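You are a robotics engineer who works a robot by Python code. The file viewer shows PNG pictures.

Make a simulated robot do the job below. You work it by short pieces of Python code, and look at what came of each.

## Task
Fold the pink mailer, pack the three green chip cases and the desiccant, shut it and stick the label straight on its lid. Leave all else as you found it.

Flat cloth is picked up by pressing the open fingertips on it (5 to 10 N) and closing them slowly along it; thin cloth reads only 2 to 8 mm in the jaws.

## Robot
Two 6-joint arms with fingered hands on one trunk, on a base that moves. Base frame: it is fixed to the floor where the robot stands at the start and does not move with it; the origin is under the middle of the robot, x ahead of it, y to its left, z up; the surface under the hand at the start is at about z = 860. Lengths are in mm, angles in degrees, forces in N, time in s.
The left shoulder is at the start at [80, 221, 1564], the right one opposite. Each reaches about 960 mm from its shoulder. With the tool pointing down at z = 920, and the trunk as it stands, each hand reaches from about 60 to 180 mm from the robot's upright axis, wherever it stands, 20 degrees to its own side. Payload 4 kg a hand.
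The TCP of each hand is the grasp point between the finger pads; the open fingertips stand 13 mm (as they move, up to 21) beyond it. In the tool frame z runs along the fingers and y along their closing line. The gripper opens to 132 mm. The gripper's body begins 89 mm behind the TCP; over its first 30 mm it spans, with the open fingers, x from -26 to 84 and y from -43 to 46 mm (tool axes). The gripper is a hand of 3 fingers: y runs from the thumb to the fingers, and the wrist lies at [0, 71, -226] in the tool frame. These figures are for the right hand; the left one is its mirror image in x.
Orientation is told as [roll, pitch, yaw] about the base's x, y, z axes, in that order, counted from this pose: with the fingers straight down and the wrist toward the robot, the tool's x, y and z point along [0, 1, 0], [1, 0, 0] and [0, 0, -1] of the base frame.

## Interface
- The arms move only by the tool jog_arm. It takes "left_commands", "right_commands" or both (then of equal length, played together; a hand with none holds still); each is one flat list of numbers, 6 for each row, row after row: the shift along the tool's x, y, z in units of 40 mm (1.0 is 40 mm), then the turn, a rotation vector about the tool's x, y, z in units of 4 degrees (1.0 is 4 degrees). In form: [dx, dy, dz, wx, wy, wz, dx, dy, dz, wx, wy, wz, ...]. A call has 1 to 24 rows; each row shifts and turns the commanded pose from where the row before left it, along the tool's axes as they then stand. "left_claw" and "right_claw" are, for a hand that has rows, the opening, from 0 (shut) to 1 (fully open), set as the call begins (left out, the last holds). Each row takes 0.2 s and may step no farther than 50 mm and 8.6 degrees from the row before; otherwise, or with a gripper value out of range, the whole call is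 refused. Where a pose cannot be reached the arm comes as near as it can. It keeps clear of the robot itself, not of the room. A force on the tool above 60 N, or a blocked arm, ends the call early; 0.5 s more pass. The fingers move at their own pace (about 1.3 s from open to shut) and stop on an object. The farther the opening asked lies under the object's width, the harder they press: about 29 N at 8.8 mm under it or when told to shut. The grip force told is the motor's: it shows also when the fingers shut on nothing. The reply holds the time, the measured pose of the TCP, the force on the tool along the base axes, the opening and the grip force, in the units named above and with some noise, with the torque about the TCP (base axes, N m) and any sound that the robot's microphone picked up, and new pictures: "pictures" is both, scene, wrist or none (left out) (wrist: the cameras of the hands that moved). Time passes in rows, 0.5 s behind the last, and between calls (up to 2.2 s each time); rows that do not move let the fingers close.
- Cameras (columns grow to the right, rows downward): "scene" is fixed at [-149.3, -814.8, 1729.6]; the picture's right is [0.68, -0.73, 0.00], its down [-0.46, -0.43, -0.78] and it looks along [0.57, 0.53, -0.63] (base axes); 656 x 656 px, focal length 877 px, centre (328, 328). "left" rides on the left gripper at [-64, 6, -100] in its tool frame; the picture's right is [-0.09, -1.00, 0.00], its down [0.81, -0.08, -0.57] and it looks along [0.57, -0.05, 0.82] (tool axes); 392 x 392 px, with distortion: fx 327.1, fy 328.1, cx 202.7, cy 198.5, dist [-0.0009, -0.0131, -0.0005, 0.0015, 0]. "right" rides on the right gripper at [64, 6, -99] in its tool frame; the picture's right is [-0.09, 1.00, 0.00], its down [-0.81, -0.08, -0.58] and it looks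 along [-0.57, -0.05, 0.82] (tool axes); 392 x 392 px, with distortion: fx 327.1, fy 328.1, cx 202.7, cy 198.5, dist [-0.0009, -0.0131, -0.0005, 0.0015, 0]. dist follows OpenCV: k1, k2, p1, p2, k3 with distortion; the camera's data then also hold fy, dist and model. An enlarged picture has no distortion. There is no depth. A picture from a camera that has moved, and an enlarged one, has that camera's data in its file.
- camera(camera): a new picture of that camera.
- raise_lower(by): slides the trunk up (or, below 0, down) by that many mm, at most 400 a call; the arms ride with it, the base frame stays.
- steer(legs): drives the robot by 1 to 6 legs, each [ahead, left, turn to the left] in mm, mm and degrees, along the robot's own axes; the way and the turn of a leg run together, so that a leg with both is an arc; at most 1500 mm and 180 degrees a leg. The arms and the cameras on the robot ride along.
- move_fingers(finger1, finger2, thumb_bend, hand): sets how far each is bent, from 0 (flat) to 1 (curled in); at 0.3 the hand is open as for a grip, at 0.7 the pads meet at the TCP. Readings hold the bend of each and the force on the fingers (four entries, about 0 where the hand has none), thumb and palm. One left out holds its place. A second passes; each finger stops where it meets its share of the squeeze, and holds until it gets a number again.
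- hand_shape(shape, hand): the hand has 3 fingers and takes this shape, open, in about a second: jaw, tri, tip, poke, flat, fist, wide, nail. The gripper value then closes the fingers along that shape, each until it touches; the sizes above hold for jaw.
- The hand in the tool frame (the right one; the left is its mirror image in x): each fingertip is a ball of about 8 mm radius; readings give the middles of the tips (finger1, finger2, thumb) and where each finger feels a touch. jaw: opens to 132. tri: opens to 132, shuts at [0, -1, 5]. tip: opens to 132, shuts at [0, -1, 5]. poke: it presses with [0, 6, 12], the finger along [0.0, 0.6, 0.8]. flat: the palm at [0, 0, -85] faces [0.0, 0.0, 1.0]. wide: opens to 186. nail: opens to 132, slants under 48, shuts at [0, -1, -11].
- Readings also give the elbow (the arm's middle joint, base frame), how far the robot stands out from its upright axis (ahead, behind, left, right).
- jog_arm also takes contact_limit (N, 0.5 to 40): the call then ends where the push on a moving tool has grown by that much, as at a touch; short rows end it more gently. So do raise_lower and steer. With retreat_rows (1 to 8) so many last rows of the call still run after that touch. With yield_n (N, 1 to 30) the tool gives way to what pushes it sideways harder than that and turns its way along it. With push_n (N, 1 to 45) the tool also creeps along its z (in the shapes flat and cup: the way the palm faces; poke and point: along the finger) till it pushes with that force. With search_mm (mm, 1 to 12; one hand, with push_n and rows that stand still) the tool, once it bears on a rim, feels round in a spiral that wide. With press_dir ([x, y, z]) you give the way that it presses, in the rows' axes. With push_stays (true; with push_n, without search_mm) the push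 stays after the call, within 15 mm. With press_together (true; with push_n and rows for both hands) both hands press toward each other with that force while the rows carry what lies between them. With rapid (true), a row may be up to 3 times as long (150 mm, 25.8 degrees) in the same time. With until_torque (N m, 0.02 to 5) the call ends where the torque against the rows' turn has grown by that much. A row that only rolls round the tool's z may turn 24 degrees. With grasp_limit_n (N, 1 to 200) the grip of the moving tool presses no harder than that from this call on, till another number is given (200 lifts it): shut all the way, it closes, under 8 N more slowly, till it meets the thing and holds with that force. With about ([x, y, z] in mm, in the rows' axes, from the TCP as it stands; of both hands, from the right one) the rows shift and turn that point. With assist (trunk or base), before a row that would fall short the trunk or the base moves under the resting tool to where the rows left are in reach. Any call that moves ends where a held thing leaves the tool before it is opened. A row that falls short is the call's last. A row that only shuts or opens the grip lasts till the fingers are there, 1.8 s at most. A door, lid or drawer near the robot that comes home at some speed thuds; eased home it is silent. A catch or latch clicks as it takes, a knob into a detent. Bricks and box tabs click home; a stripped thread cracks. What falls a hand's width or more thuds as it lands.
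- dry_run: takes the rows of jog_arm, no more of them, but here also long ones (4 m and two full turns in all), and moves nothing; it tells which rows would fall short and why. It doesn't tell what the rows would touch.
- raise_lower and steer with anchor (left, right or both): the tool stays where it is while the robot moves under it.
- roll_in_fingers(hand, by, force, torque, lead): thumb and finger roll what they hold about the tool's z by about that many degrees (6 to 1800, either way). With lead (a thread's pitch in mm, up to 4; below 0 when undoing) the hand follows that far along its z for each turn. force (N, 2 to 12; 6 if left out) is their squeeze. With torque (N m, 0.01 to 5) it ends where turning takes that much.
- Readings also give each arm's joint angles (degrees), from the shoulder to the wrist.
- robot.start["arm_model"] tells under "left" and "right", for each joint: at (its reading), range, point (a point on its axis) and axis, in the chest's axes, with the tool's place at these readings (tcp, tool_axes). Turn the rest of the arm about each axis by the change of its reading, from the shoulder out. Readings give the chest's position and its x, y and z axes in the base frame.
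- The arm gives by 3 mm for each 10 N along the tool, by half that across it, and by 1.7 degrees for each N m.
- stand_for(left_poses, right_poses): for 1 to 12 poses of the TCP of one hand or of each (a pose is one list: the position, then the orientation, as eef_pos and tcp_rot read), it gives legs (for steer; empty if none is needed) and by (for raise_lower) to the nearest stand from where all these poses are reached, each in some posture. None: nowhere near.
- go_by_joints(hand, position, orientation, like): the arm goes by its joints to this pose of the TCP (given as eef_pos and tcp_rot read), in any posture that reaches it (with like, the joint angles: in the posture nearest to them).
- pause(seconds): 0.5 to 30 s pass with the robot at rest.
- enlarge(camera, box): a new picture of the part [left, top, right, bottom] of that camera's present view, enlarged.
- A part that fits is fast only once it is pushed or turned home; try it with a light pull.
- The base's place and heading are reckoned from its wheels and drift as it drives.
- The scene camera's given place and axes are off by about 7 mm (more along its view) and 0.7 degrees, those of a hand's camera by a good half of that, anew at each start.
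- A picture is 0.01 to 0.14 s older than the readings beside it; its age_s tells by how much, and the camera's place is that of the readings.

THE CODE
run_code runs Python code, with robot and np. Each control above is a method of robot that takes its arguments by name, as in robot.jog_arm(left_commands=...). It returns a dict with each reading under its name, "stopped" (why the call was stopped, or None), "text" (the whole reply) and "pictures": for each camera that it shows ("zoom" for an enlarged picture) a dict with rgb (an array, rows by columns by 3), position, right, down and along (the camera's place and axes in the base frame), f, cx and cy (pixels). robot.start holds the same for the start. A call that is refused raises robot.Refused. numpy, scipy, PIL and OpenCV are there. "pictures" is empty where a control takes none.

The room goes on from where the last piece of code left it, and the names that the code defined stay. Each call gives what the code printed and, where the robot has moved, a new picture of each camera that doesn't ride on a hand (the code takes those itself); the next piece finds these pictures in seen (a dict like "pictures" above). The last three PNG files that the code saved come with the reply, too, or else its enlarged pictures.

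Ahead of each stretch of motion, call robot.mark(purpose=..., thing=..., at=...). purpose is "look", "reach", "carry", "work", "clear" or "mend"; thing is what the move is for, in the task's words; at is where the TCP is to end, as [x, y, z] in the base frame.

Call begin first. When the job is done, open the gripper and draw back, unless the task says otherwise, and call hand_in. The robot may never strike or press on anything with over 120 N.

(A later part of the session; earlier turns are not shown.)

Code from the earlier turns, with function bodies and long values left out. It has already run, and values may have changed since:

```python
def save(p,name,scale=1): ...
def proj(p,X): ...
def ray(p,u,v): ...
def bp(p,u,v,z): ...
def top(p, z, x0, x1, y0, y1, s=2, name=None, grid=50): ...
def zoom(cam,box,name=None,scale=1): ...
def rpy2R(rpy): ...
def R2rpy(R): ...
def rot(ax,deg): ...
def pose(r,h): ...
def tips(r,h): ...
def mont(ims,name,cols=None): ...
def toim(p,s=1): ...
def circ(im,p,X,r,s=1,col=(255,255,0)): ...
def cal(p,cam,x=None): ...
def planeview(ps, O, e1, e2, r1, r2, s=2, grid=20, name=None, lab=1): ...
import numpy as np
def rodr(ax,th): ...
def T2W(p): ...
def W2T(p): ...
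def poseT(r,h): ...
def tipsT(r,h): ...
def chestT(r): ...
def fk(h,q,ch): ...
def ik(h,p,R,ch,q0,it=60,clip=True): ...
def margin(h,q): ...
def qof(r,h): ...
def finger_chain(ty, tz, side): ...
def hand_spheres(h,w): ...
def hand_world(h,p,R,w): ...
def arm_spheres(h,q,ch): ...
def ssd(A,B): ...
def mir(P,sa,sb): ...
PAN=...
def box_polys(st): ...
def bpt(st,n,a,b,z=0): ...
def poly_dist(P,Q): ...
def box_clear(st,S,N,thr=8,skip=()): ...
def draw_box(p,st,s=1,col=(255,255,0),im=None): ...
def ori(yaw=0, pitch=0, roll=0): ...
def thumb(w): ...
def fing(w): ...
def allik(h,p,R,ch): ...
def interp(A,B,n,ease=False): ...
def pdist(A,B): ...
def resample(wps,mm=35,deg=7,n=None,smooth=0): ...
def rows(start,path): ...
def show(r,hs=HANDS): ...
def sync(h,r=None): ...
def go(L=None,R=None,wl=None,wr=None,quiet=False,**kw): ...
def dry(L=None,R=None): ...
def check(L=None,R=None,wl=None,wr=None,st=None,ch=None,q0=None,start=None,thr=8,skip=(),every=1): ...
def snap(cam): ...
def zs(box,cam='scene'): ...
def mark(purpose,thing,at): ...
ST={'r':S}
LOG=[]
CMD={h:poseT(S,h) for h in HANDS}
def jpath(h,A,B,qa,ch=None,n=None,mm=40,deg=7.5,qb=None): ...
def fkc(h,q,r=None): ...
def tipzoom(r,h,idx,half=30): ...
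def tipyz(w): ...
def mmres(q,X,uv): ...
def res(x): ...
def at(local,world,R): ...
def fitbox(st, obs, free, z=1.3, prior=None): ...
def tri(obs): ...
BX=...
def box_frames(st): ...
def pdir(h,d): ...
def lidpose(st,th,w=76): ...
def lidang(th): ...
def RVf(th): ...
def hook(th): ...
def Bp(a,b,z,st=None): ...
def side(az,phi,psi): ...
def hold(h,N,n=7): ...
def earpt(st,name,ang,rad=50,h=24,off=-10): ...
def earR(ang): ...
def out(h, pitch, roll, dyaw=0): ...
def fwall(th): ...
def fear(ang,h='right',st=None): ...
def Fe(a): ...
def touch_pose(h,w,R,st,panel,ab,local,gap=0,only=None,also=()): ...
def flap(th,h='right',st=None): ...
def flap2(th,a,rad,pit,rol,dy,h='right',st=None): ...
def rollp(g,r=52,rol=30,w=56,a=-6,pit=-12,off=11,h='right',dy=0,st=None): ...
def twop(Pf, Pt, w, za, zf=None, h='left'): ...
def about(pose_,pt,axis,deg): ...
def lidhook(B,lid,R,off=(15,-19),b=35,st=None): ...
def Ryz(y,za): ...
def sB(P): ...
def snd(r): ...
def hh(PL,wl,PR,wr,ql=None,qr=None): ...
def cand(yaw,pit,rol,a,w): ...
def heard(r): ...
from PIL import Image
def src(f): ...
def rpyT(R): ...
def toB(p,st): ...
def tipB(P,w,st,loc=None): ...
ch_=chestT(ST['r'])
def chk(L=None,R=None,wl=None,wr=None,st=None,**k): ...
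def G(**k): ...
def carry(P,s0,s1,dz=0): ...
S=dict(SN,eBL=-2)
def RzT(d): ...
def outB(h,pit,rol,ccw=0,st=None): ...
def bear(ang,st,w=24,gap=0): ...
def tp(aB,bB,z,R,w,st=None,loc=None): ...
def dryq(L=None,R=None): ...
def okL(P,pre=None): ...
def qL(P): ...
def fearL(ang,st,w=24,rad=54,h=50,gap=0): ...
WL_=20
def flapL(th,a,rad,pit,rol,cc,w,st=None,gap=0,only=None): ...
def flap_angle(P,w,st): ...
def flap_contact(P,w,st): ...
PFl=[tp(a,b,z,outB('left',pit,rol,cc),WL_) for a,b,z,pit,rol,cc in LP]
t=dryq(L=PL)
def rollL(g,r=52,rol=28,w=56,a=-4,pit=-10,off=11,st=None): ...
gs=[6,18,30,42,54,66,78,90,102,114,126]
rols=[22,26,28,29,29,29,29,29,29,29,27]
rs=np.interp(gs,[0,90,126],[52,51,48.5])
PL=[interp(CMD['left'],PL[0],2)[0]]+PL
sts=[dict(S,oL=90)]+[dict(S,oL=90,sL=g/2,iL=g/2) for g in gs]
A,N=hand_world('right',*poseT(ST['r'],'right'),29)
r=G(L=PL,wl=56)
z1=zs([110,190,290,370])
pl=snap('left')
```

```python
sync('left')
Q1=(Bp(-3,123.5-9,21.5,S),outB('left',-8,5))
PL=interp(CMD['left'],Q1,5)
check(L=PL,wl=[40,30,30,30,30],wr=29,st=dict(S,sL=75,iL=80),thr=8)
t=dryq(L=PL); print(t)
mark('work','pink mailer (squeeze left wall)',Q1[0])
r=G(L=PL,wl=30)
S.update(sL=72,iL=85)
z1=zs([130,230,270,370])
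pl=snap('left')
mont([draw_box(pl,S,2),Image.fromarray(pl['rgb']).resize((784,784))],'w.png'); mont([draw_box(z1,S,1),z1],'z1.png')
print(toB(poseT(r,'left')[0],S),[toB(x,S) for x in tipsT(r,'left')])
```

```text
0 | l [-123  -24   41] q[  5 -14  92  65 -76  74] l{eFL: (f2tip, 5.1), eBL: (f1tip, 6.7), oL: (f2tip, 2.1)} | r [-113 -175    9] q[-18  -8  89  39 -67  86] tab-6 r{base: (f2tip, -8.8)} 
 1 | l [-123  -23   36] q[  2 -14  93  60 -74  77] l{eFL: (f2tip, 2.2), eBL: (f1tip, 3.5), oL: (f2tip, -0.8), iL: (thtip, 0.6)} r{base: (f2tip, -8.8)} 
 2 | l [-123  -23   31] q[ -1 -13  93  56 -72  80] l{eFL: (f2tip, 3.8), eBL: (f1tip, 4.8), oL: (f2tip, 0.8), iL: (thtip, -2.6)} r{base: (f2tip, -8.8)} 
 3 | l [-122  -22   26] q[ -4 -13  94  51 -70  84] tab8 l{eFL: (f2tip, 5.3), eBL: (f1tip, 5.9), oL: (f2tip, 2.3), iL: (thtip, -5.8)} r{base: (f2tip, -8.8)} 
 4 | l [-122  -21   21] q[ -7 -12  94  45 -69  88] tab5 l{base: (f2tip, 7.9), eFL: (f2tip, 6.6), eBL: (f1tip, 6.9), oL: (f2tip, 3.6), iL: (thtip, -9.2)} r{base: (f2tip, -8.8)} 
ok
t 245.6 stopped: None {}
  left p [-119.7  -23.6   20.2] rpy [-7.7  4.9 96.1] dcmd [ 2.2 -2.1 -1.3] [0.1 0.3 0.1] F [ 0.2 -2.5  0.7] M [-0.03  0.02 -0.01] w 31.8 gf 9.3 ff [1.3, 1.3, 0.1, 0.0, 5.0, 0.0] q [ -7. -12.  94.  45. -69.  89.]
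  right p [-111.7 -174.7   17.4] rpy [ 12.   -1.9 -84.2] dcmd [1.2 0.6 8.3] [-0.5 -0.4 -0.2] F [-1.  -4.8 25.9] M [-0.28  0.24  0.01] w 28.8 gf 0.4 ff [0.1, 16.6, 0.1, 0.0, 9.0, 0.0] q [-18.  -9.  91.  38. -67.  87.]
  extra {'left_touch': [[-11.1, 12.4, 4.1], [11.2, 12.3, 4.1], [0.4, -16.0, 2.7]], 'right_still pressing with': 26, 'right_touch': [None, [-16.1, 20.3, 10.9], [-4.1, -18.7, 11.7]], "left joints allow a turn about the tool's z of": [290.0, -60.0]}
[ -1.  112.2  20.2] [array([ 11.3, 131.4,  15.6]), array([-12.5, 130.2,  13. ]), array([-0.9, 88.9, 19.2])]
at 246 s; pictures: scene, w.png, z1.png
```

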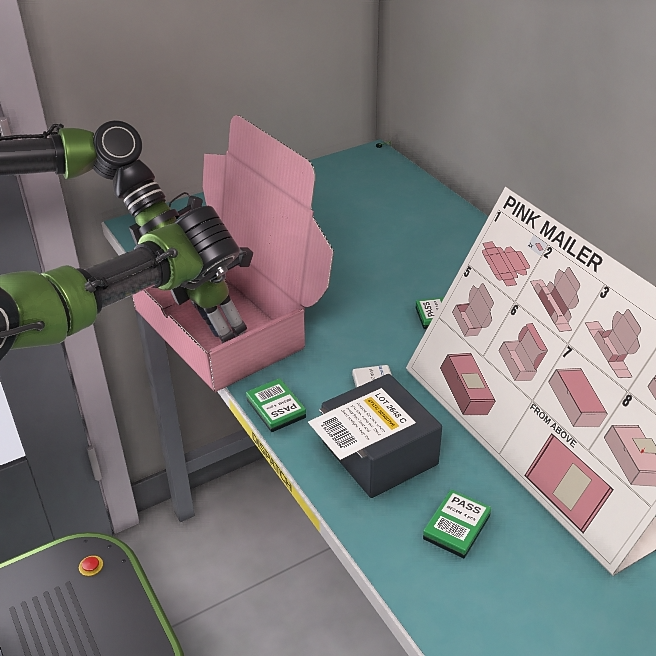

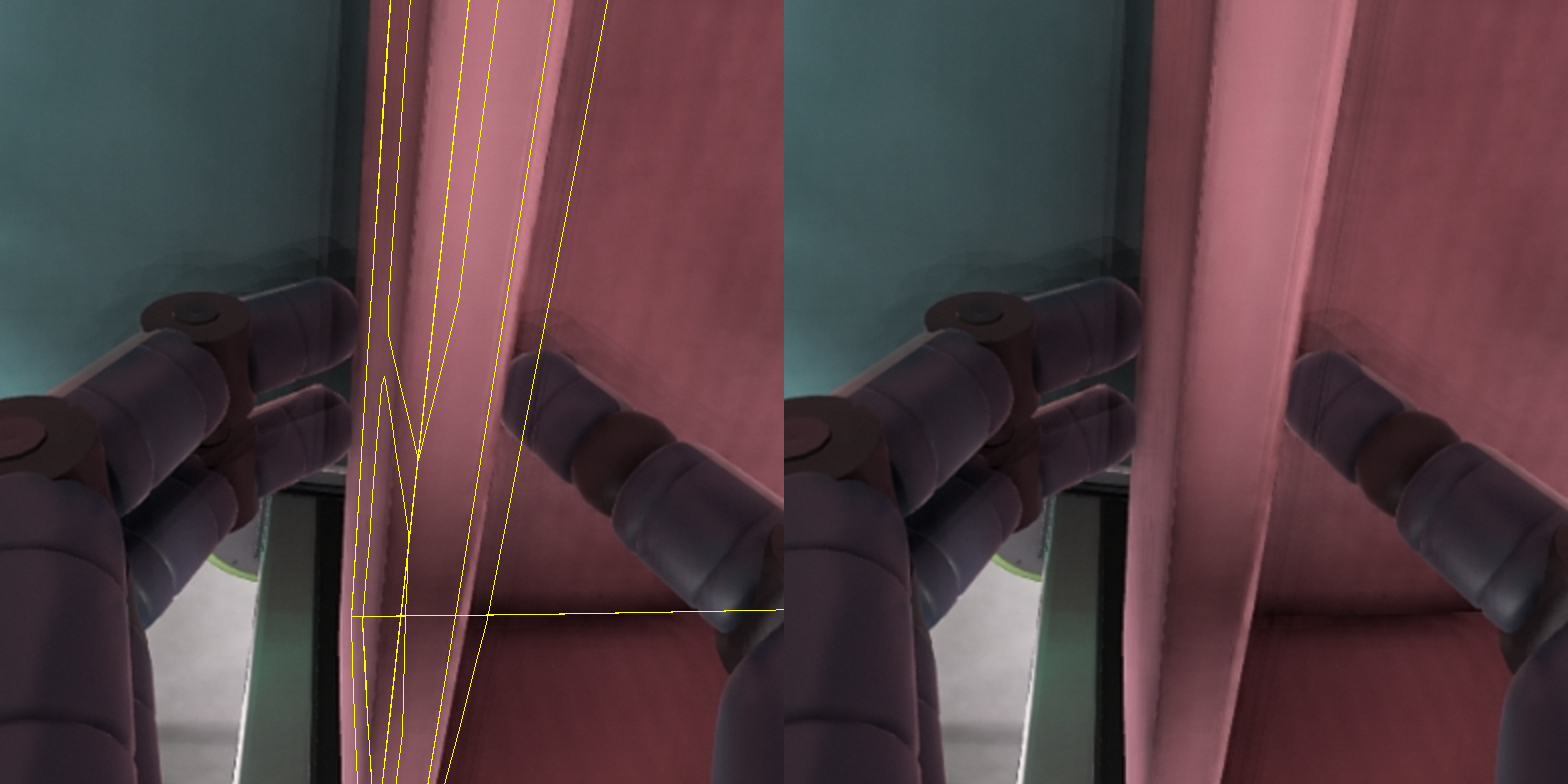

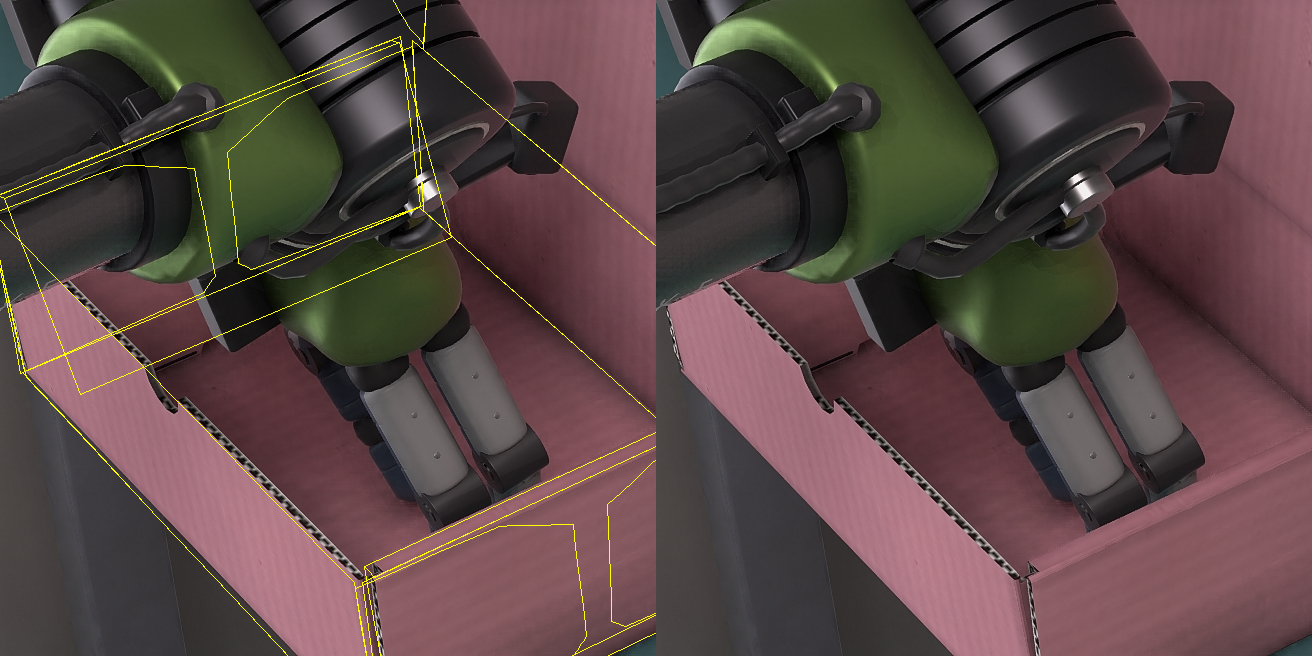

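```python
sync('left')
Q2=(Bp(-1,119,19,S),outB('left',-8,3))
PL=interp(CMD['left'],Q2,2)+[Q2]*4
mark('work','pink mailer (squeeze left wall)',Q2[0])
r=G(L=PL,wl=0)
S.update(sL=66,iL=110)
z1=zs([140,270,200,330])
pl=snap('left'); pr=snap('right')
mont([Image.fromarray(pl['rgb']).resize((784,784)),Image.fromarray(pr['rgb']).resize((784,784))],'w.png'); mont([draw_box(z1,S,1),z1],'z1.png')
print(toB(poseT(r,'left')[0],S),[toB(x,S) for x in tipsT(r,'left')])
```

```text
t 247.4 stopped: None {}
  left p [-121.7  -15.2   19.4] rpy [-8.2  2.9 96. ] dcmd [-1.3  1.6  0.4] [ 0.1 -0.2  0.1] F [ 1.9 -0.7  0. ] M [ 0.02 -0.    0.  ] w 20.4 gf 26.9 ff [5.7, 5.9, 0.0, 0.0, 13.5, 0.0] q [ -7. -13.  94.  43. -68.  89.]
  right p [-111.7 -174.8   17.4] rpy [ 11.9  -1.9 -84.1] dcmd [1.2 0.5 8.3] [-0.5 -0.3 -0.1] F [-1.3 -5.9 26.4] M [-0.27  0.26  0.01] w 28.8 gf 0.6 ff [0.0, 16.9, 0.0, 0.0, 9.6, 0.0] q [-18.  -9.  91.  38. -68.  87.]
  extra {'left_mean force': [-2.43, -8.58, 2.26], 'left_touch': [[-12.1, 4.8, 3.4], [11.9, 5.3, 2.9], [0.0, -4.1, -0.7]], 'right_mean force': [-2.23, -4.27, 26.23], 'right_still pressing with': 26, 'right_touch': [None, [-16.2, 19.9, 11.9], [-5.7, -18.1, 13.4]], "left joints allow a turn about the tool's z of": [110.0, -60.0]}
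[ -2.1 120.7  19.4] [array([  9.5, 131.6,  18.5]), array([-13.7, 131.6,  14.9]), array([ -2.5, 109.7,  20.9])]
at 248 s; pictures: scene, w.png, z1.png
```

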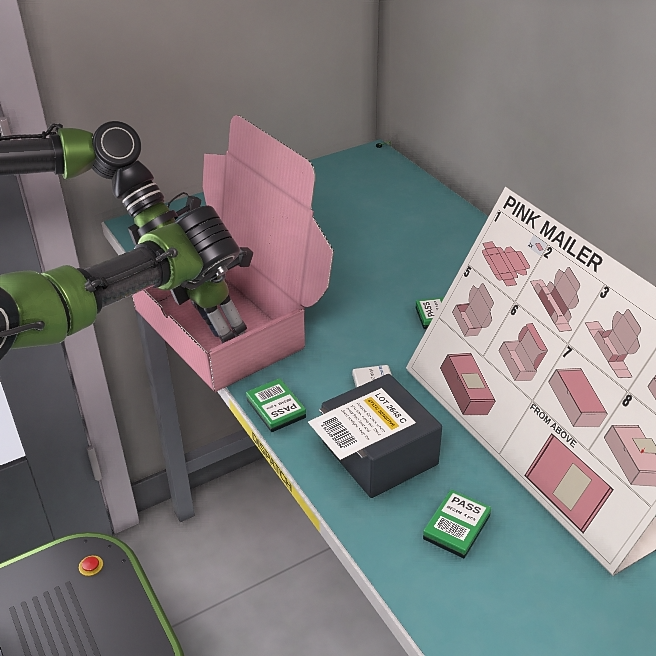

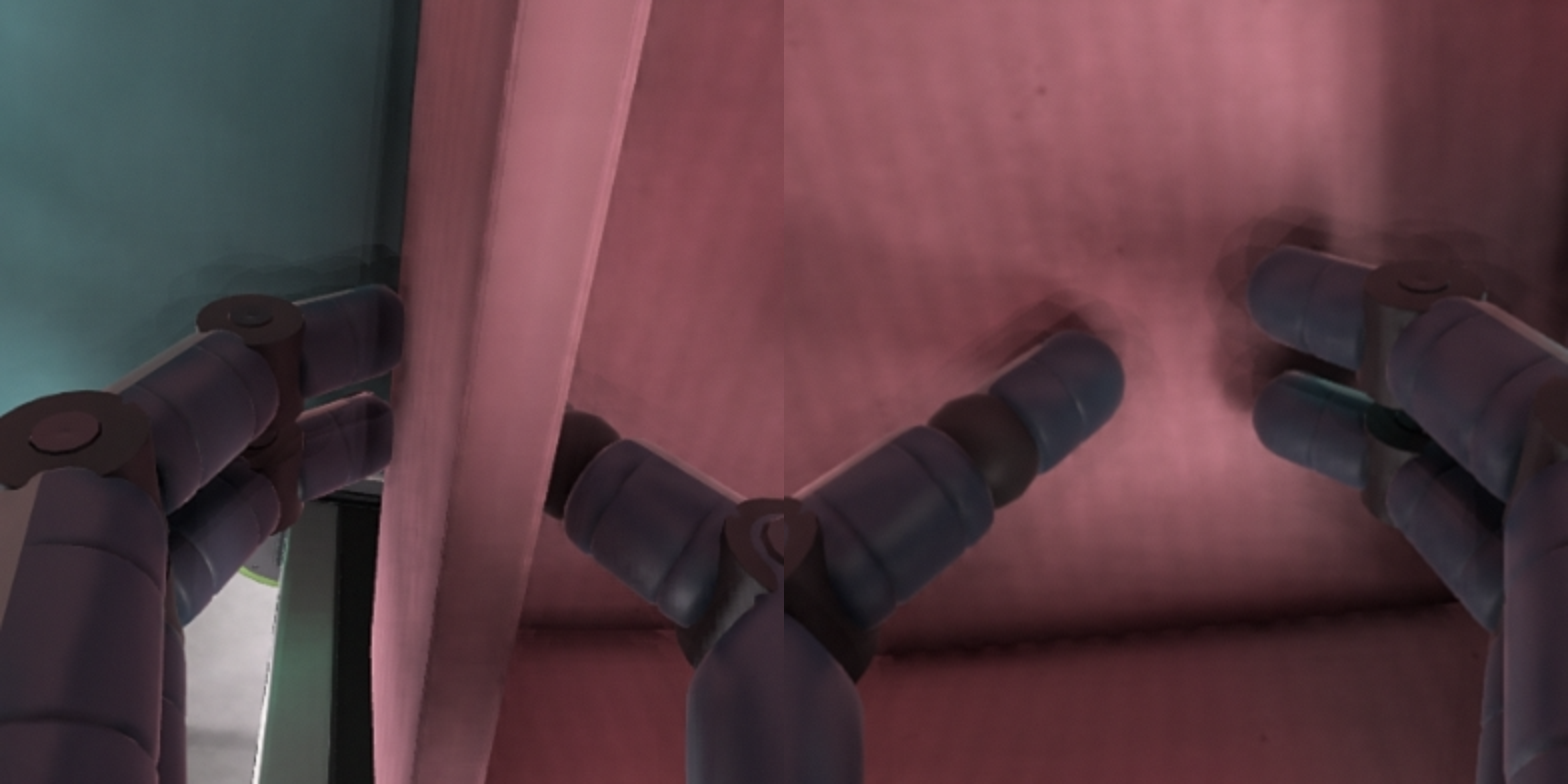

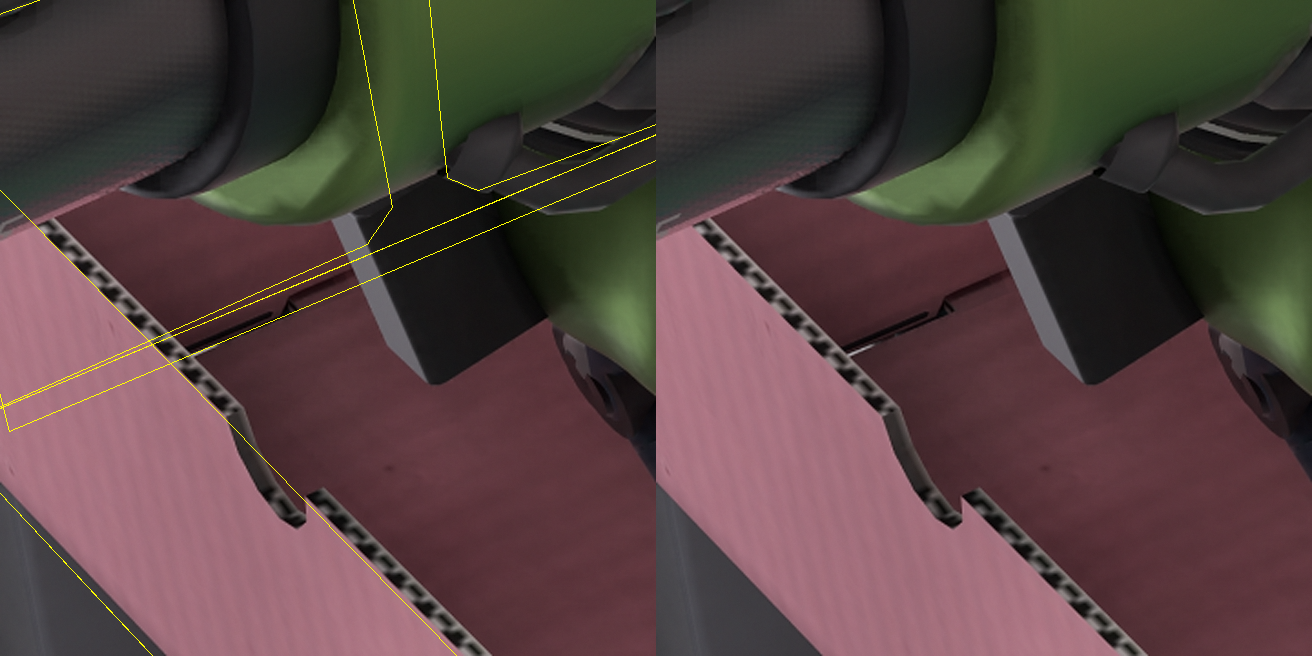

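```python
Sold=dict(a=-116.1,b=4.7,yaw=4.1)
def toBf(P,st): 
    Rz=RzT(-st['yaw']); return (Rz@(P[0]-[st['a'],st['b'],0]),Rz@P[1])
def frB(P,st):
    Rz=RzT(st['yaw']); return (Rz@P[0]+[st['a'],st['b'],0],Rz@P[1])
def mirP(P): 
    M=np.diag([1,-1,1.]); return (M@P[0],M@P[1]@np.diag([-1,1,1.]))
PushB=mirP(toBf(poseT(LOG[82],'left'),Sold)); print(PushB[0],R2rpy(PushB[1]))
TopB=mirP(toBf(poseT(LOG[80],'right'),Sold)); print(TopB[0],R2rpy(TopB[1]))
for i in (80,81,82,83,84,85): print(i,[toB(x,Sold) for x in tipsT(LOG[i],'right')][2],[toB(x,Sold) for x in tipsT(LOG[i],'left')])
print({k:(v.get('range') if isinstance(v,dict) else None) for k,v in robot.start['arm_model']['left'].items()} if isinstance(robot.start['arm_model']['left'],dict) else 0)
print(str(robot.start['arm_model']['left'])[:900])
SF=dict(S,a=-35,b=-85,yaw=0)
LpB=toBf(poseT(ST['r'],'left'),S)
Pp=frB(PushB,SF); Lp=frB(LpB,SF)
chk(L=[Lp],R=[Pp],wl=9,wr=8,st=SF,thr=20)
```

```text
[-34.09  95.28  24.7 ] [ 21.6   40.6  -66.25]
[ -5.88 143.08  97.8 ] [-6.4   9.4  91.25]
80 [  -5.4 -118.9   97.3] [array([-17. , -92.7,  16. ]), array([-40.3, -90.4,   9.9]), array([ -36.5, -107.2,   28.3])]
81 [  -4.2 -120.2   85.5] [array([-17.2, -92.9,  16.4]), array([-40.5, -90.7,  10.3]), array([ -36.4, -107. ,   29. ])]
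82 [  -3.7 -119.2   83.7] [array([-18.4, -92.4,  17.5]), array([-41.2, -88.5,  10. ]), array([ -38.6, -107. ,   31. ])]
83 [  -3.  -118.8   81. ] [array([-18.6, -88. ,  21. ]), array([-40.5, -83.5,  12. ]), array([ -39.4, -106.3,   36. ])]
84 [  -2.9 -118.9   80.7] [array([-18.5, -88. ,  20.7]), array([-40.3, -83.4,  11.7]), array([ -37.7, -103.5,   33.9])]
85 [  -3.9 -121.    80.3] [array([-20.4, -95.2,  22.4]), array([-42.3, -91.4,  12.2]), array([ -39.4, -107.5,   34.7])]
{'at': None, 'range': None, 'point': None, 'axis': None, 'slides': None, 'tcp': None, 'tool_axes': None}
{'at': [0.0, 36.62, 0.0, 56.76, 0.0, -104.58, -0.01], 'range': [[-107.0, 107.0], [-66.0, 124.0], [0.0, 0.0], [2.0, 147.0], [-164.0, 164.0], [-115.0, 115.0], [-172.0, 172.0]], 'point': [[73.5, 220.5, 104.1], [73.9, 220.6, 0.5], [141.4, 220.6, -89.6], [329.1, 220.6, -276.9], [440.7, 220.6, -307.9], [672.8, 220.6, -293.3], [659.5, 220.6, -362.0]], 'axis': [[-0.0039, -0.0002, 1.0], [0.0, -1.0, -0.0002], [0.0, 0.0, 0.0], [0.0, -1.0, -0.0002], [-0.998, 0.0, -0.0629], [0.0, -1.0, -0.0002], [0.1903, -0.0002, 0.9817]], 'slides': [False, False, False, False, False, False, False], 'tcp': [720.5, 220.6, -524.8], 'tool_axes': [[0.0001, 1.0, 0.0002], [0.8744, -0.0002, 0.4853], [0.4853, 0.0001, -0.8744]]}
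 0 | l [-37  36  19] q[  3   2  79  44 -79  77] tab4 l{base: (f2tip, 4.5), eFL: (f2tip, 2.6), eBL: (f1tip, 2.8), oL: (f2tip, -0.4), iL: (thtip, -3.3)} | r [-69  10  25] q[-21  16  42  91 -75  42] tab2 r{base: (f2, -1.2), F: (palm, 17.4), eFL: (th, 3.5), oL: (th, 6.5), sL: (th, 8.2), iL: (th, -2.0), eFR: (wrist, 12.3), oR: (wrist, 7.4), sR: (wrist, 6.6), iR: (wrist, 6.6)} | L-R 2 th/f1tip
at 248 s; pictures: none, as the robot has not moved
```

```python
def fit_push(R,w,aB,st,gw=0,gf=0):
    # slide hand so that it just touches left inner wall (b=115.2) and floor (z=2.6)
    A,N=hand_world('right',np.zeros(3),R,w); N=np.array(N)
    Rz=RzT(-st['yaw']); Q=A[:,:3]@Rz.T; rad=A[:,3]
    z=2.6+gf-np.min(Q[:,2]-rad)
    m=(Q[:,2]+z-rad)<78
    i=np.where(m)[0][np.argmax((Q[:,1]+rad)[m])]
    b=115.2-gw-(Q[i,1]+rad[i])
    return frB((np.array([aB,b,z]),Rz@R),st),(str(N[i]),round(Q[i,2]+z),str(N[np.argmin(Q[:,2]-rad)]))
Top=frB(TopB,SF); TopD=(Top[0]-[0,0,16],Top[1])
res=[]
for tilt in (30,35,40,45):
  for pit in (-8,-16):
    for yw in (0,10,20):
      for aB in (-40,-46):
        R=RzT(SF['yaw']+yw)@out('right',pit,tilt,0)
        P,info=fit_push(R,8,aB,SF)
        s_=allik('right',*P,ch_)
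        if not s_: continue
        qr=min(s_,key=lambda q:np.abs(q-qof(ST['r'],'right')).sum())
        c=box_clear(SF,*hand_world('right',*P,8),thr=40,skip=('base','iL','sL','oL','eFL','eBL'))
        cm=min(c.items(),key=lambda kv:kv[1][1])
        h1=hh(Lp,9,P,8,qL(Lp),qr); h2=hh((Lp[0]+[0,0,30],Lp[1]),30,P,8,qL(Lp),qr); h3=hh(TopD,30,P,8,qL(TopD),qr)
        res.append((min(cm[1][1],h1[0],h2[0],h3[0]),tilt,pit,yw,aB,info,cm,h1,h2,h3,np.round(qr)))
res.sort(key=lambda x:-x[0])
for x in res[:14]: print(x)
```

```text
(np.float64(14.4), 40, -8, 20, -46, ('th', 51, 'f2tip'), ('F', ('f2tip', 15.7)), (np.float64(14.4), np.str_('th'), np.str_('f1')), (np.float64(15.7), np.str_('th'), np.str_('palm')), (np.float64(29.8), np.str_('th'), np.str_('th')), array([-21.,  20.,  39.,  85., -79.,  54.]))
(np.float64(14.0), 35, -8, 20, -46, ('th', 49, 'f2tip'), ('F', ('th', 15.5)), (np.float64(14.5), np.str_('palm'), np.str_('th')), (np.float64(14.0), np.str_('th'), np.str_('palm')), (np.float64(30.4), np.str_('th'), np.str_('th')), array([-22.,  17.,  47.,  80., -76.,  59.]))
(np.float64(12.6), 30, -8, 20, -46, ('th', 54, 'f2tip'), ('F', ('th', 13.9)), (np.float64(12.6), np.str_('palm'), np.str_('palm')), (np.float64(12.6), np.str_('th'), np.str_('palm')), (np.float64(27.5), np.str_('th'), np.str_('palm')), array([-23.,  15.,  52.,  75., -74.,  64.]))
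(np.float64(12.0), 35, -8, 10, -40, ('th', 56, 'f2tip'), ('F', ('palm', 12.6)), (np.float64(12.0), np.str_('palm'), np.str_('th')), (np.float64(16.0), np.str_('th'), np.str_('th')), (np.float64(25.1), np.str_('th'), np.str_('th')), array([-23.,  12.,  54.,  84., -67.,  63.]))
(np.float64(11.3), 40, -8, 10, -40, ('th', 51, 'f2tip'), ('F', ('palm', 12.8)), (np.float64(11.3), np.str_('th'), np.str_('f1tip')), (np.float64(15.4), np.str_('th'), np.str_('th')), (np.float64(24.9), np.str_('th'), np.str_('th')), array([-22.,  13.,  49.,  89., -70.,  58.]))
(np.float64(10.5), 30, -8, 10, -40, ('th', 54, 'f2tip'), ('F', ('palm', 13.7)), (np.float64(10.5), np.str_('palm'), np.str_('th')), (np.float64(13.9), np.str_('th'), np.str_('palm')), (np.float64(25.5), np.str_('th'), np.str_('th')), array([-24.,  10.,  59.,  77., -65.,  68.]))
(np.float64(10.3), 35, -8, 20, -40, ('th', 49, 'f2tip'), ('F', ('th', 21.5)), (np.float64(10.3), np.str_('th'), np.str_('f1')), (np.float64(10.5), np.str_('th'), np.str_('palm')), (np.float64(25.1), np.str_('th'), np.str_('th')), array([-22.,  18.,  45.,  80., -77.,  58.]))
(9.8, 40, -16, 20, -46, ('th', 36, 'f2tip'), ('F', ('palm', 9.8)), (np.float64(13.6), np.str_('th'), np.str_('f1')), (np.float64(22.4), np.str_('th'), np.str_('cam')), (np.float64(36.6), np.str_('th'), np.str_('th')), array([-21.,  13.,  48.,  89., -74.,  50.]))
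(np.float64(9.7), 30, -16, 20, -40, ('th', 55, 'f2tip'), ('F', ('palm', 14.1)), (np.float64(9.7), np.str_('th'), np.str_('f1tip')), (np.float64(18.0), np.str_('th'), np.str_('cam')), (np.float64(33.6), np.str_('th'), np.str_('th')), array([-24.,  11.,  58.,  78., -69.,  59.]))
(np.float64(9.6), 40, -8, 20, -40, ('th', 51, 'f2tip'), ('sR', ('wrist', 19.3)), (np.float64(9.6), np.str_('th'), np.str_('f1')), (np.float64(11.5), np.str_('th'), np.str_('th')), (np.float64(24.7), np.str_('th'), np.str_('th')), array([-21.,  22.,  36.,  85., -79.,  52.]))
(np.float64(9.0), 35, -16, 20, -40, ('th', 50, 'f2tip'), ('F', ('palm', 14.5)), (np.float64(9.0), np.str_('th'), np.str_('f1tip')), (np.float64(21.5), np.str_('th'), np.str_('cam')), (np.float64(32.3), np.str_('th'), np.str_('th')), array([-22.,  12.,  53.,  83., -71.,  54.]))
(np.float64(8.6), 30, -8, 20, -40, ('th', 54, 'f2tip'), ('F', ('th', 19.9)), (np.float64(9.6), np.str_('palm'), np.str_('th')), (np.float64(8.6), np.str_('th'), np.str_('palm')), (np.float64(24.3), np.str_('th'), np.str_('palm')), array([-23.,  16.,  51.,  75., -74.,  63.]))
(8.6, 35, -16, 20, -46, ('th', 50, 'f2tip'), ('F', ('palm', 8.6)), (np.float64(14.1), np.str_('th'), np.str_('f1tip')), (np.float64(18.4), np.str_('th'), np.str_('cam')), (np.float64(37.8), np.str_('th'), np.str_('th')), array([-23.,  11.,  54.,  83., -71.,  55.]))
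(8.5, 30, -16, 20, -46, ('th', 55, 'f2tip'), ('F', ('palm', 8.5)), (np.float64(14.7), np.str_('th'), np.str_('f1')), (np.float64(14.9), np.str_('th'), np.str_('cam')), (np.float64(33.1), np.str_('th'), np.str_('cam')), array([-24.,  10.,  59.,  78., -68.,  59.]))
at 248 s; pictures: none, as the robot has not moved
```

```python
res=[]
for w_,tilt in ((70,20),(80,16),(90,12),(100,9),(110,7),(120,5),(100,14)):
  for pit in (-8,-14):
    for yw in (0,10):
      for aB in (-36,-44):
        R=RzT(SF['yaw']+yw)@out('right',pit,tilt,0)
        P,info=fit_push(R,w_,aB,SF)
        s_=allik('right',*P,ch_)
        if not s_: continue
        qr=min(s_,key=lambda q:np.abs(q-qof(ST['r'],'right')).sum())
        c=box_clear(SF,*hand_world('right',*P,w_),thr=40,skip=('base','iL','sL','oL','eFL','eBL'))
        cm=min(c.items(),key=lambda kv:kv[1][1])
        h1=hh(Lp,9,P,w_,qL(Lp),qr); h2=hh((Lp[0]+[0,0,30],Lp[1]),30,P,w_,qL(Lp),qr); h3=hh(TopD,30,P,w_,qL(TopD),qr)
        res.append((float(min(cm[1][1],h1[0],h2[0],h3[0])),w_,tilt,pit,yw,aB,info,cm,[(float(x[0]),str(x[1]),str(x[2])) for x in (h1,h2,h3)],np.round(qr)))
res=[x for x in res if x[6][1]<45]
res.sort(key=lambda x:-x[0])
for x in res[:14]: print(x)
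```

```text
(17.0, 120, 5, -8, 10, -36, ('th', 31, 'f2tip'), ('F', ('th', 17.8)), [(17.0, 'palm', 'palm'), (19.7, 'th', 'palm'), (32.4, 'th', 'th')], array([-29.,   7.,  74.,  45., -64.,  92.]))
(15.1, 110, 7, -8, 10, -36, ('th', 35, 'f2tip'), ('F', ('th', 18.4)), [(15.1, 'palm', 'th'), (19.2, 'th', 'palm'), (30.0, 'th', 'th')], array([-29.,   7.,  73.,  47., -64.,  91.]))
(13.9, 110, 7, -14, 10, -36, ('th', 36, 'f2tip'), ('F', ('th', 13.9)), [(20.6, 'palm', 'th'), (27.2, 'palm', 'palm'), (35.6, 'th', 'th')], array([-30.,   4.,  77.,  47., -59.,  88.]))
(12.8, 120, 5, -14, 10, -36, ('th', 32, 'f2tip'), ('F', ('th', 12.8)), [(23.9, 'palm', 'th'), (28.8, 'palm', 'palm'), (37.8, 'th', 'th')], array([-30.,   4.,  77.,  45., -59.,  89.]))
(10.5, 120, 5, -8, 0, -36, ('th', 31, 'f2tip'), ('F', ('f2', 13.3)), [(10.5, 'th', 'th'), (15.0, 'th', 'th'), (23.8, 'th', 'th')], array([-30.,   5.,  76.,  42., -57., 102.]))
(10.4, 110, 7, -8, 10, -44, ('th', 35, 'f2tip'), ('F', ('th', 10.4)), [(20.4, 'palm', 'palm'), (23.7, 'palm', 'palm'), (36.8, 'th', 'palm')], array([-29.,   6.,  75.,  47., -64.,  91.]))
(9.9, 120, 5, -8, 10, -44, ('th', 31, 'f2tip'), ('F', ('th', 9.9)), [(21.2, 'palm', 'palm'), (25.1, 'palm', 'palm'), (37.6, 'th', 'palm')], array([-30.,   6.,  75.,  45., -64.,  93.]))
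(7.1, 120, 5, -14, 0, -36, ('th', 32, 'f2tip'), ('F', ('f2', 7.1)), [(15.7, 'th', 'thtip'), (21.1, 'thtip', 'th'), (28.2, 'th', 'th')], array([-32.,   2.,  79.,  40., -51., 100.]))
(6.0, 110, 7, -14, 10, -44, ('th', 36, 'f2tip'), ('F', ('th', 6.0)), [(26.4, 'palm', 'th'), (28.2, 'th', 'cam'), (41.0, 'th', 'cam')], array([-30.,   3.,  78.,  47., -59.,  88.]))
(5.5, 120, 5, -8, 0, -44, ('th', 31, 'f2tip'), ('F', ('f2', 5.5)), [(18.4, 'th', 'th'), (22.8, 'th', 'th'), (30.9, 'th', 'th')], array([-31.,   4.,  77.,  42., -57., 102.]))
(5.1, 120, 5, -14, 10, -44, ('th', 32, 'f2tip'), ('F', ('th', 5.1)), [(29.4, 'palm', 'palm'), (28.1, 'th', 'cam'), (41.2, 'th', 'cam')], array([-31.,   3.,  79.,  44., -59.,  90.]))
(-0.8, 120, 5, -14, 0, -44, ('th', 32, 'f2tip'), ('F', ('f2', -0.8)), [(23.2, 'palm', 'th'), (28.8, 'thtip', 'th'), (35.2, 'th', 'th')], array([-33.,   1.,  80.,  40., -51., 101.]))
at 248 s; pictures: none, as the robot has not moved
```

```python
WP=116
Rp=RzT(SF['yaw']+10)@out('right',-10,5,0)
Pp,info=fit_push(Rp,WP,-34,SF); print(info,toB(Pp[0],SF))
PpB=toBf(Pp,SF)
sync('left')
LpB=toBf(CMD['left'],S)
RB0=toBf(poseT(ST['r'],'right'),S); print(RB0[0],toBf(CMD['right'],S)[0])
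RB1=(PpB[0]+[0,-16,11],PpB[1])
n=8
e=[0,0]+list((1-np.cos(np.pi*np.arange(1,n+1)/n))/2)
Ss=[dict(S,**{k:S[k]+(SF[k]-S[k])*x for k in ('a','b','yaw')}) for x in e]
PL=[frB((LpB[0]+[0,0,min(1.0,x*10)],LpB[1]),s) for s,x in zip(Ss,e)]
RBs=[(RB0[0]+[0,0,5],RB0[1])]+interp((RB0[0]+[0,0,11],RB0[1]),RB1,len(Ss)-1,ease=True)
PR=[frB(P,s) for P,s in zip(RBs,Ss)]
check(L=PL,R=PR,wl=9,wr=45,st=Ss,thr=12,skip=('oL','iL','sL','eFL','eBL'))
print(dryq(L=PL,R=PR))
```

```text
('th', 31, 'f2tip') [-34.   40.6  23.6]
[ -8.81 -39.13  17.4 ] [-10.07 -39.45   9.06]
 0 | l [-122  -15   19] q[ -7 -12  94  43 -69  89] tab4 l{base: (f2tip, 4.5)} | r [-112 -175   22] q[-18  -8  91  38 -68  88] tab8 r{base: (f2tip, 4.9)} 
 1 | l [-122  -15   19] q[ -7 -12  94  43 -69  89] tab4 l{base: (f2tip, 4.5)} | r [-114 -171   29] q[-19  -9  93  38 -69  88] r{base: (f2tip, 11.2)} 
 2 | l [-118  -13   20] q[ -6 -12  93  43 -69  88] tab4 l{base: (f2tip, 4.8)} | r [-114 -163   29] q[-20  -8  92  39 -69  88] r{base: (f2tip, 11.5)} 
 3 | l [-109   -8   20] q[ -5 -10  92  43 -71  87] tab5 l{base: (f2tip, 5.3)} | r [-111 -150   30] q[-21  -7  91  40 -69  89] r{base: (f2tip, 11.8)} | L-R 30 th/th
 4 | l [-96   1  20] q[ -3  -8  90  44 -73  85] tab5 l{base: (f2tip, 5.3)} | r [-103 -133   31] q[-22  -5  89  40 -68  90] | L-R 25 th/th
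 5 | l [-79  10  20] q[ -1  -5  88  44 -75  83] tab5 l{base: (f2tip, 5.3)} | r [ -94 -114   32] q[-24  -2  86  41 -68  91] | L-R 21 th/th
 6 | l [-63  20  20] q[  0  -3  85  44 -77  80] tab5 l{base: (f2tip, 5.3)} | r [-84 -95  33] q[-25   1  83  42 -67  91] | L-R 19 th/th
 7 | l [-49  28  20] q[  2   0  82  44 -78  79] tab5 l{base: (f2tip, 5.3)} | r [-75 -79  34] q[-26   3  80  43 -66  91] | L-R 18 th/th
 8 | l [-40  34  20] q[  3   1  80  44 -79  77] tab5 l{base: (f2tip, 5.3)} | r [-70 -67  34] q[-27   5  78  44 -65  91] | L-R 18 th/th
 9 | l [-37  36  20] q[  3   2  80  44 -80  77] tab5 l{base: (f2tip, 5.3)} | r [-69 -60  35] q[-28   5  77  44 -65  91] | L-R 19 th/th
ok
at 248 s; pictures: scene
```

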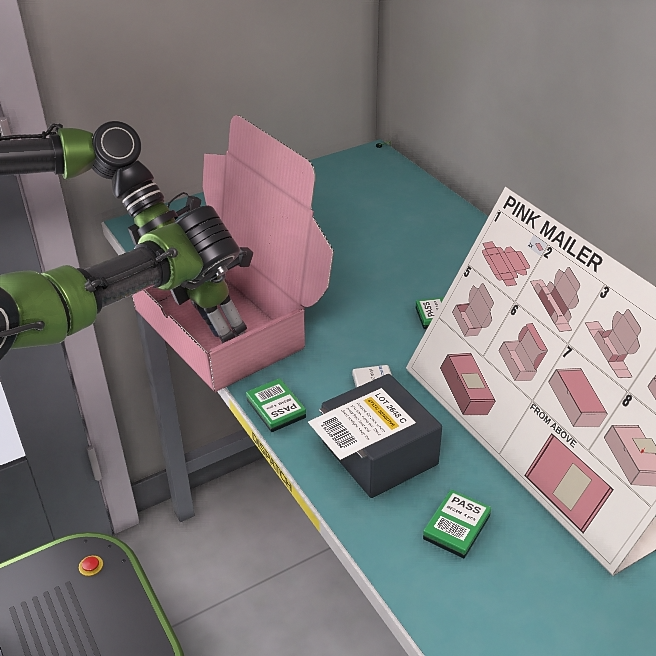

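```python
PL=[frB((LpB[0]+[0,0,min(2.5,x*40)],LpB[1]),s) for s,x in zip(Ss,e)]
PL[-1]=frB((LpB[0]+[0,0,1],LpB[1]),SF)
mark('carry','pink mailer (onto the table)',PL[-1][0])
r=G(L=PL,R=PR)
S=dict(SF); BX.update({k:S[k] for k in ('a','b','yaw')})
z1=zs([110,110,350,350])
pl=snap('left'); pr=snap('right')
mont([draw_box(pl,S,2),draw_box(pr,S,2)],'w.png'); mont([draw_box(z1,S,1),z1],'z1.png')
print(toB(poseT(r,'left')[0],S),[toB(x,S) for x in tipsT(r,'left')])
```

```text
t 250.8 stopped: None {}
  left p [-36.6  36.3  21.6] rpy [-7.9  2.8 90.1] dcmd [0.5 0.6 1.2] [0.1 0.3 0.1] F [-0.   0.1 -1.3] M [0.1  0.04 0.  ] w 15.8 gf 29.0 ff [10.6, 11.3, 0.1, 0.0, 21.7, 0.0] q [  3.   1.  82.  44. -80.  78.]
  right p [-69.1 -59.2  30.7] rpy [ 10.1   5.1 -80.2] dcmd [-0.1  1.1 -3.9] [ 0.1 -0.1 -0.2] F [ 0.3  0.2 -0.1] M [ 0.    0.   -0.01] w 30.3 gf 0.1 ff [0.1, 0.1, 0.0, 0.1, 0.0, 0.0] q [-28.   4.  78.  44. -65.  91.]
  extra {'left_touch': [[-10.1, 3.7, 3.3], [12.3, 4.0, 3.5], [-0.9, -5.8, -0.5]], "left joints allow a turn about the tool's z of": [270.0, -70.0], "right joints allow a turn about the tool's z of": [60.0, -290.0]}
[ -1.6 121.3  21.6] [array([ 10.3, 130. ,  20.4]), array([-13.4, 129.8,  16.3]), array([ -1.6, 110.5,  22.5])]
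at 251 s; pictures: scene, w.png, z1.png
```

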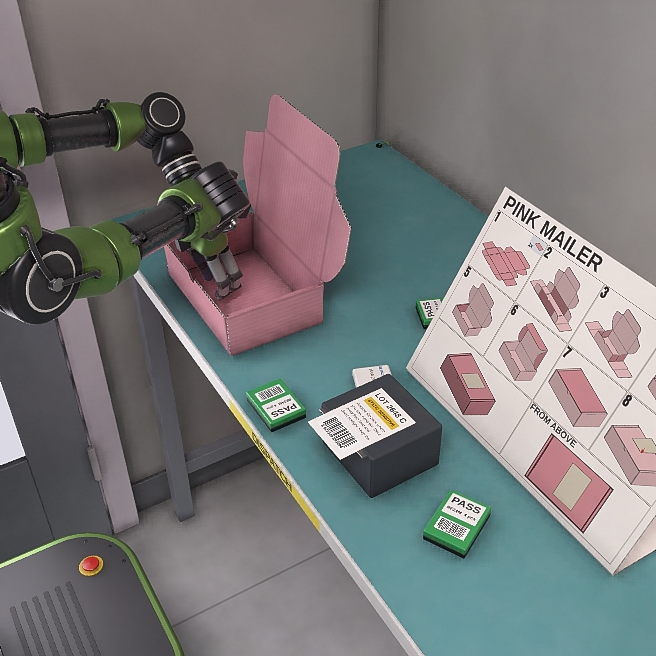

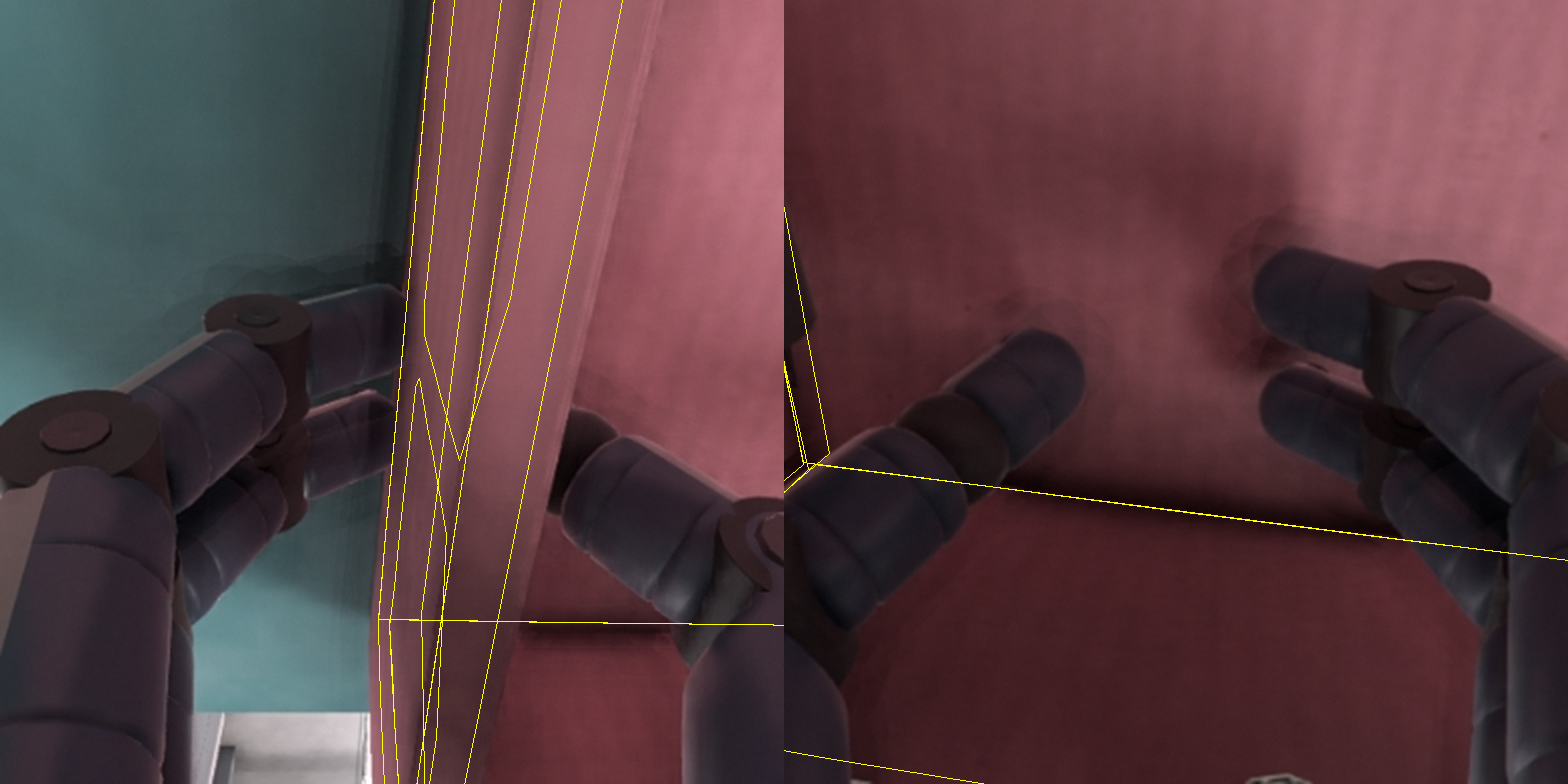

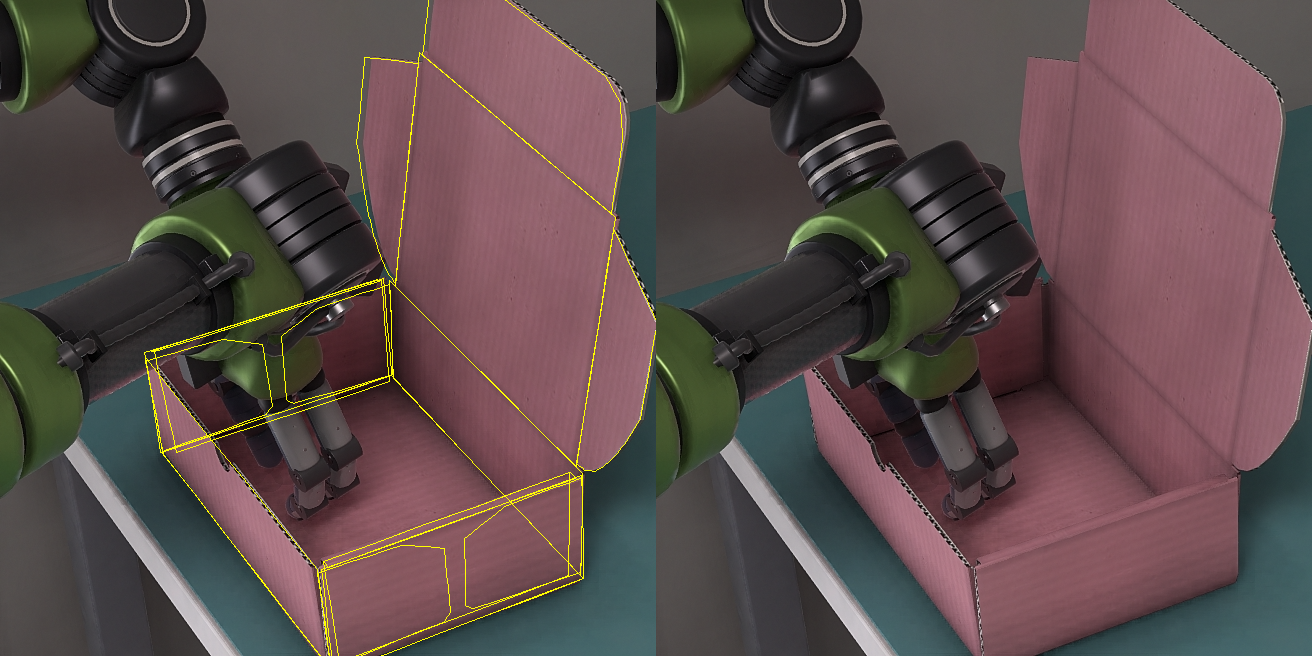

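```python
z1=zs([225,232,265,272]); z2=zs([175,255,215,295])
mont([z1,z2],'z1.png')
z3=zs([215,195,265,245]); z4=zs([155,225,205,275])
mont([z3,z4],'z2.png')
```

```text
at 251 s; pictures: z1.png, z2.png
```

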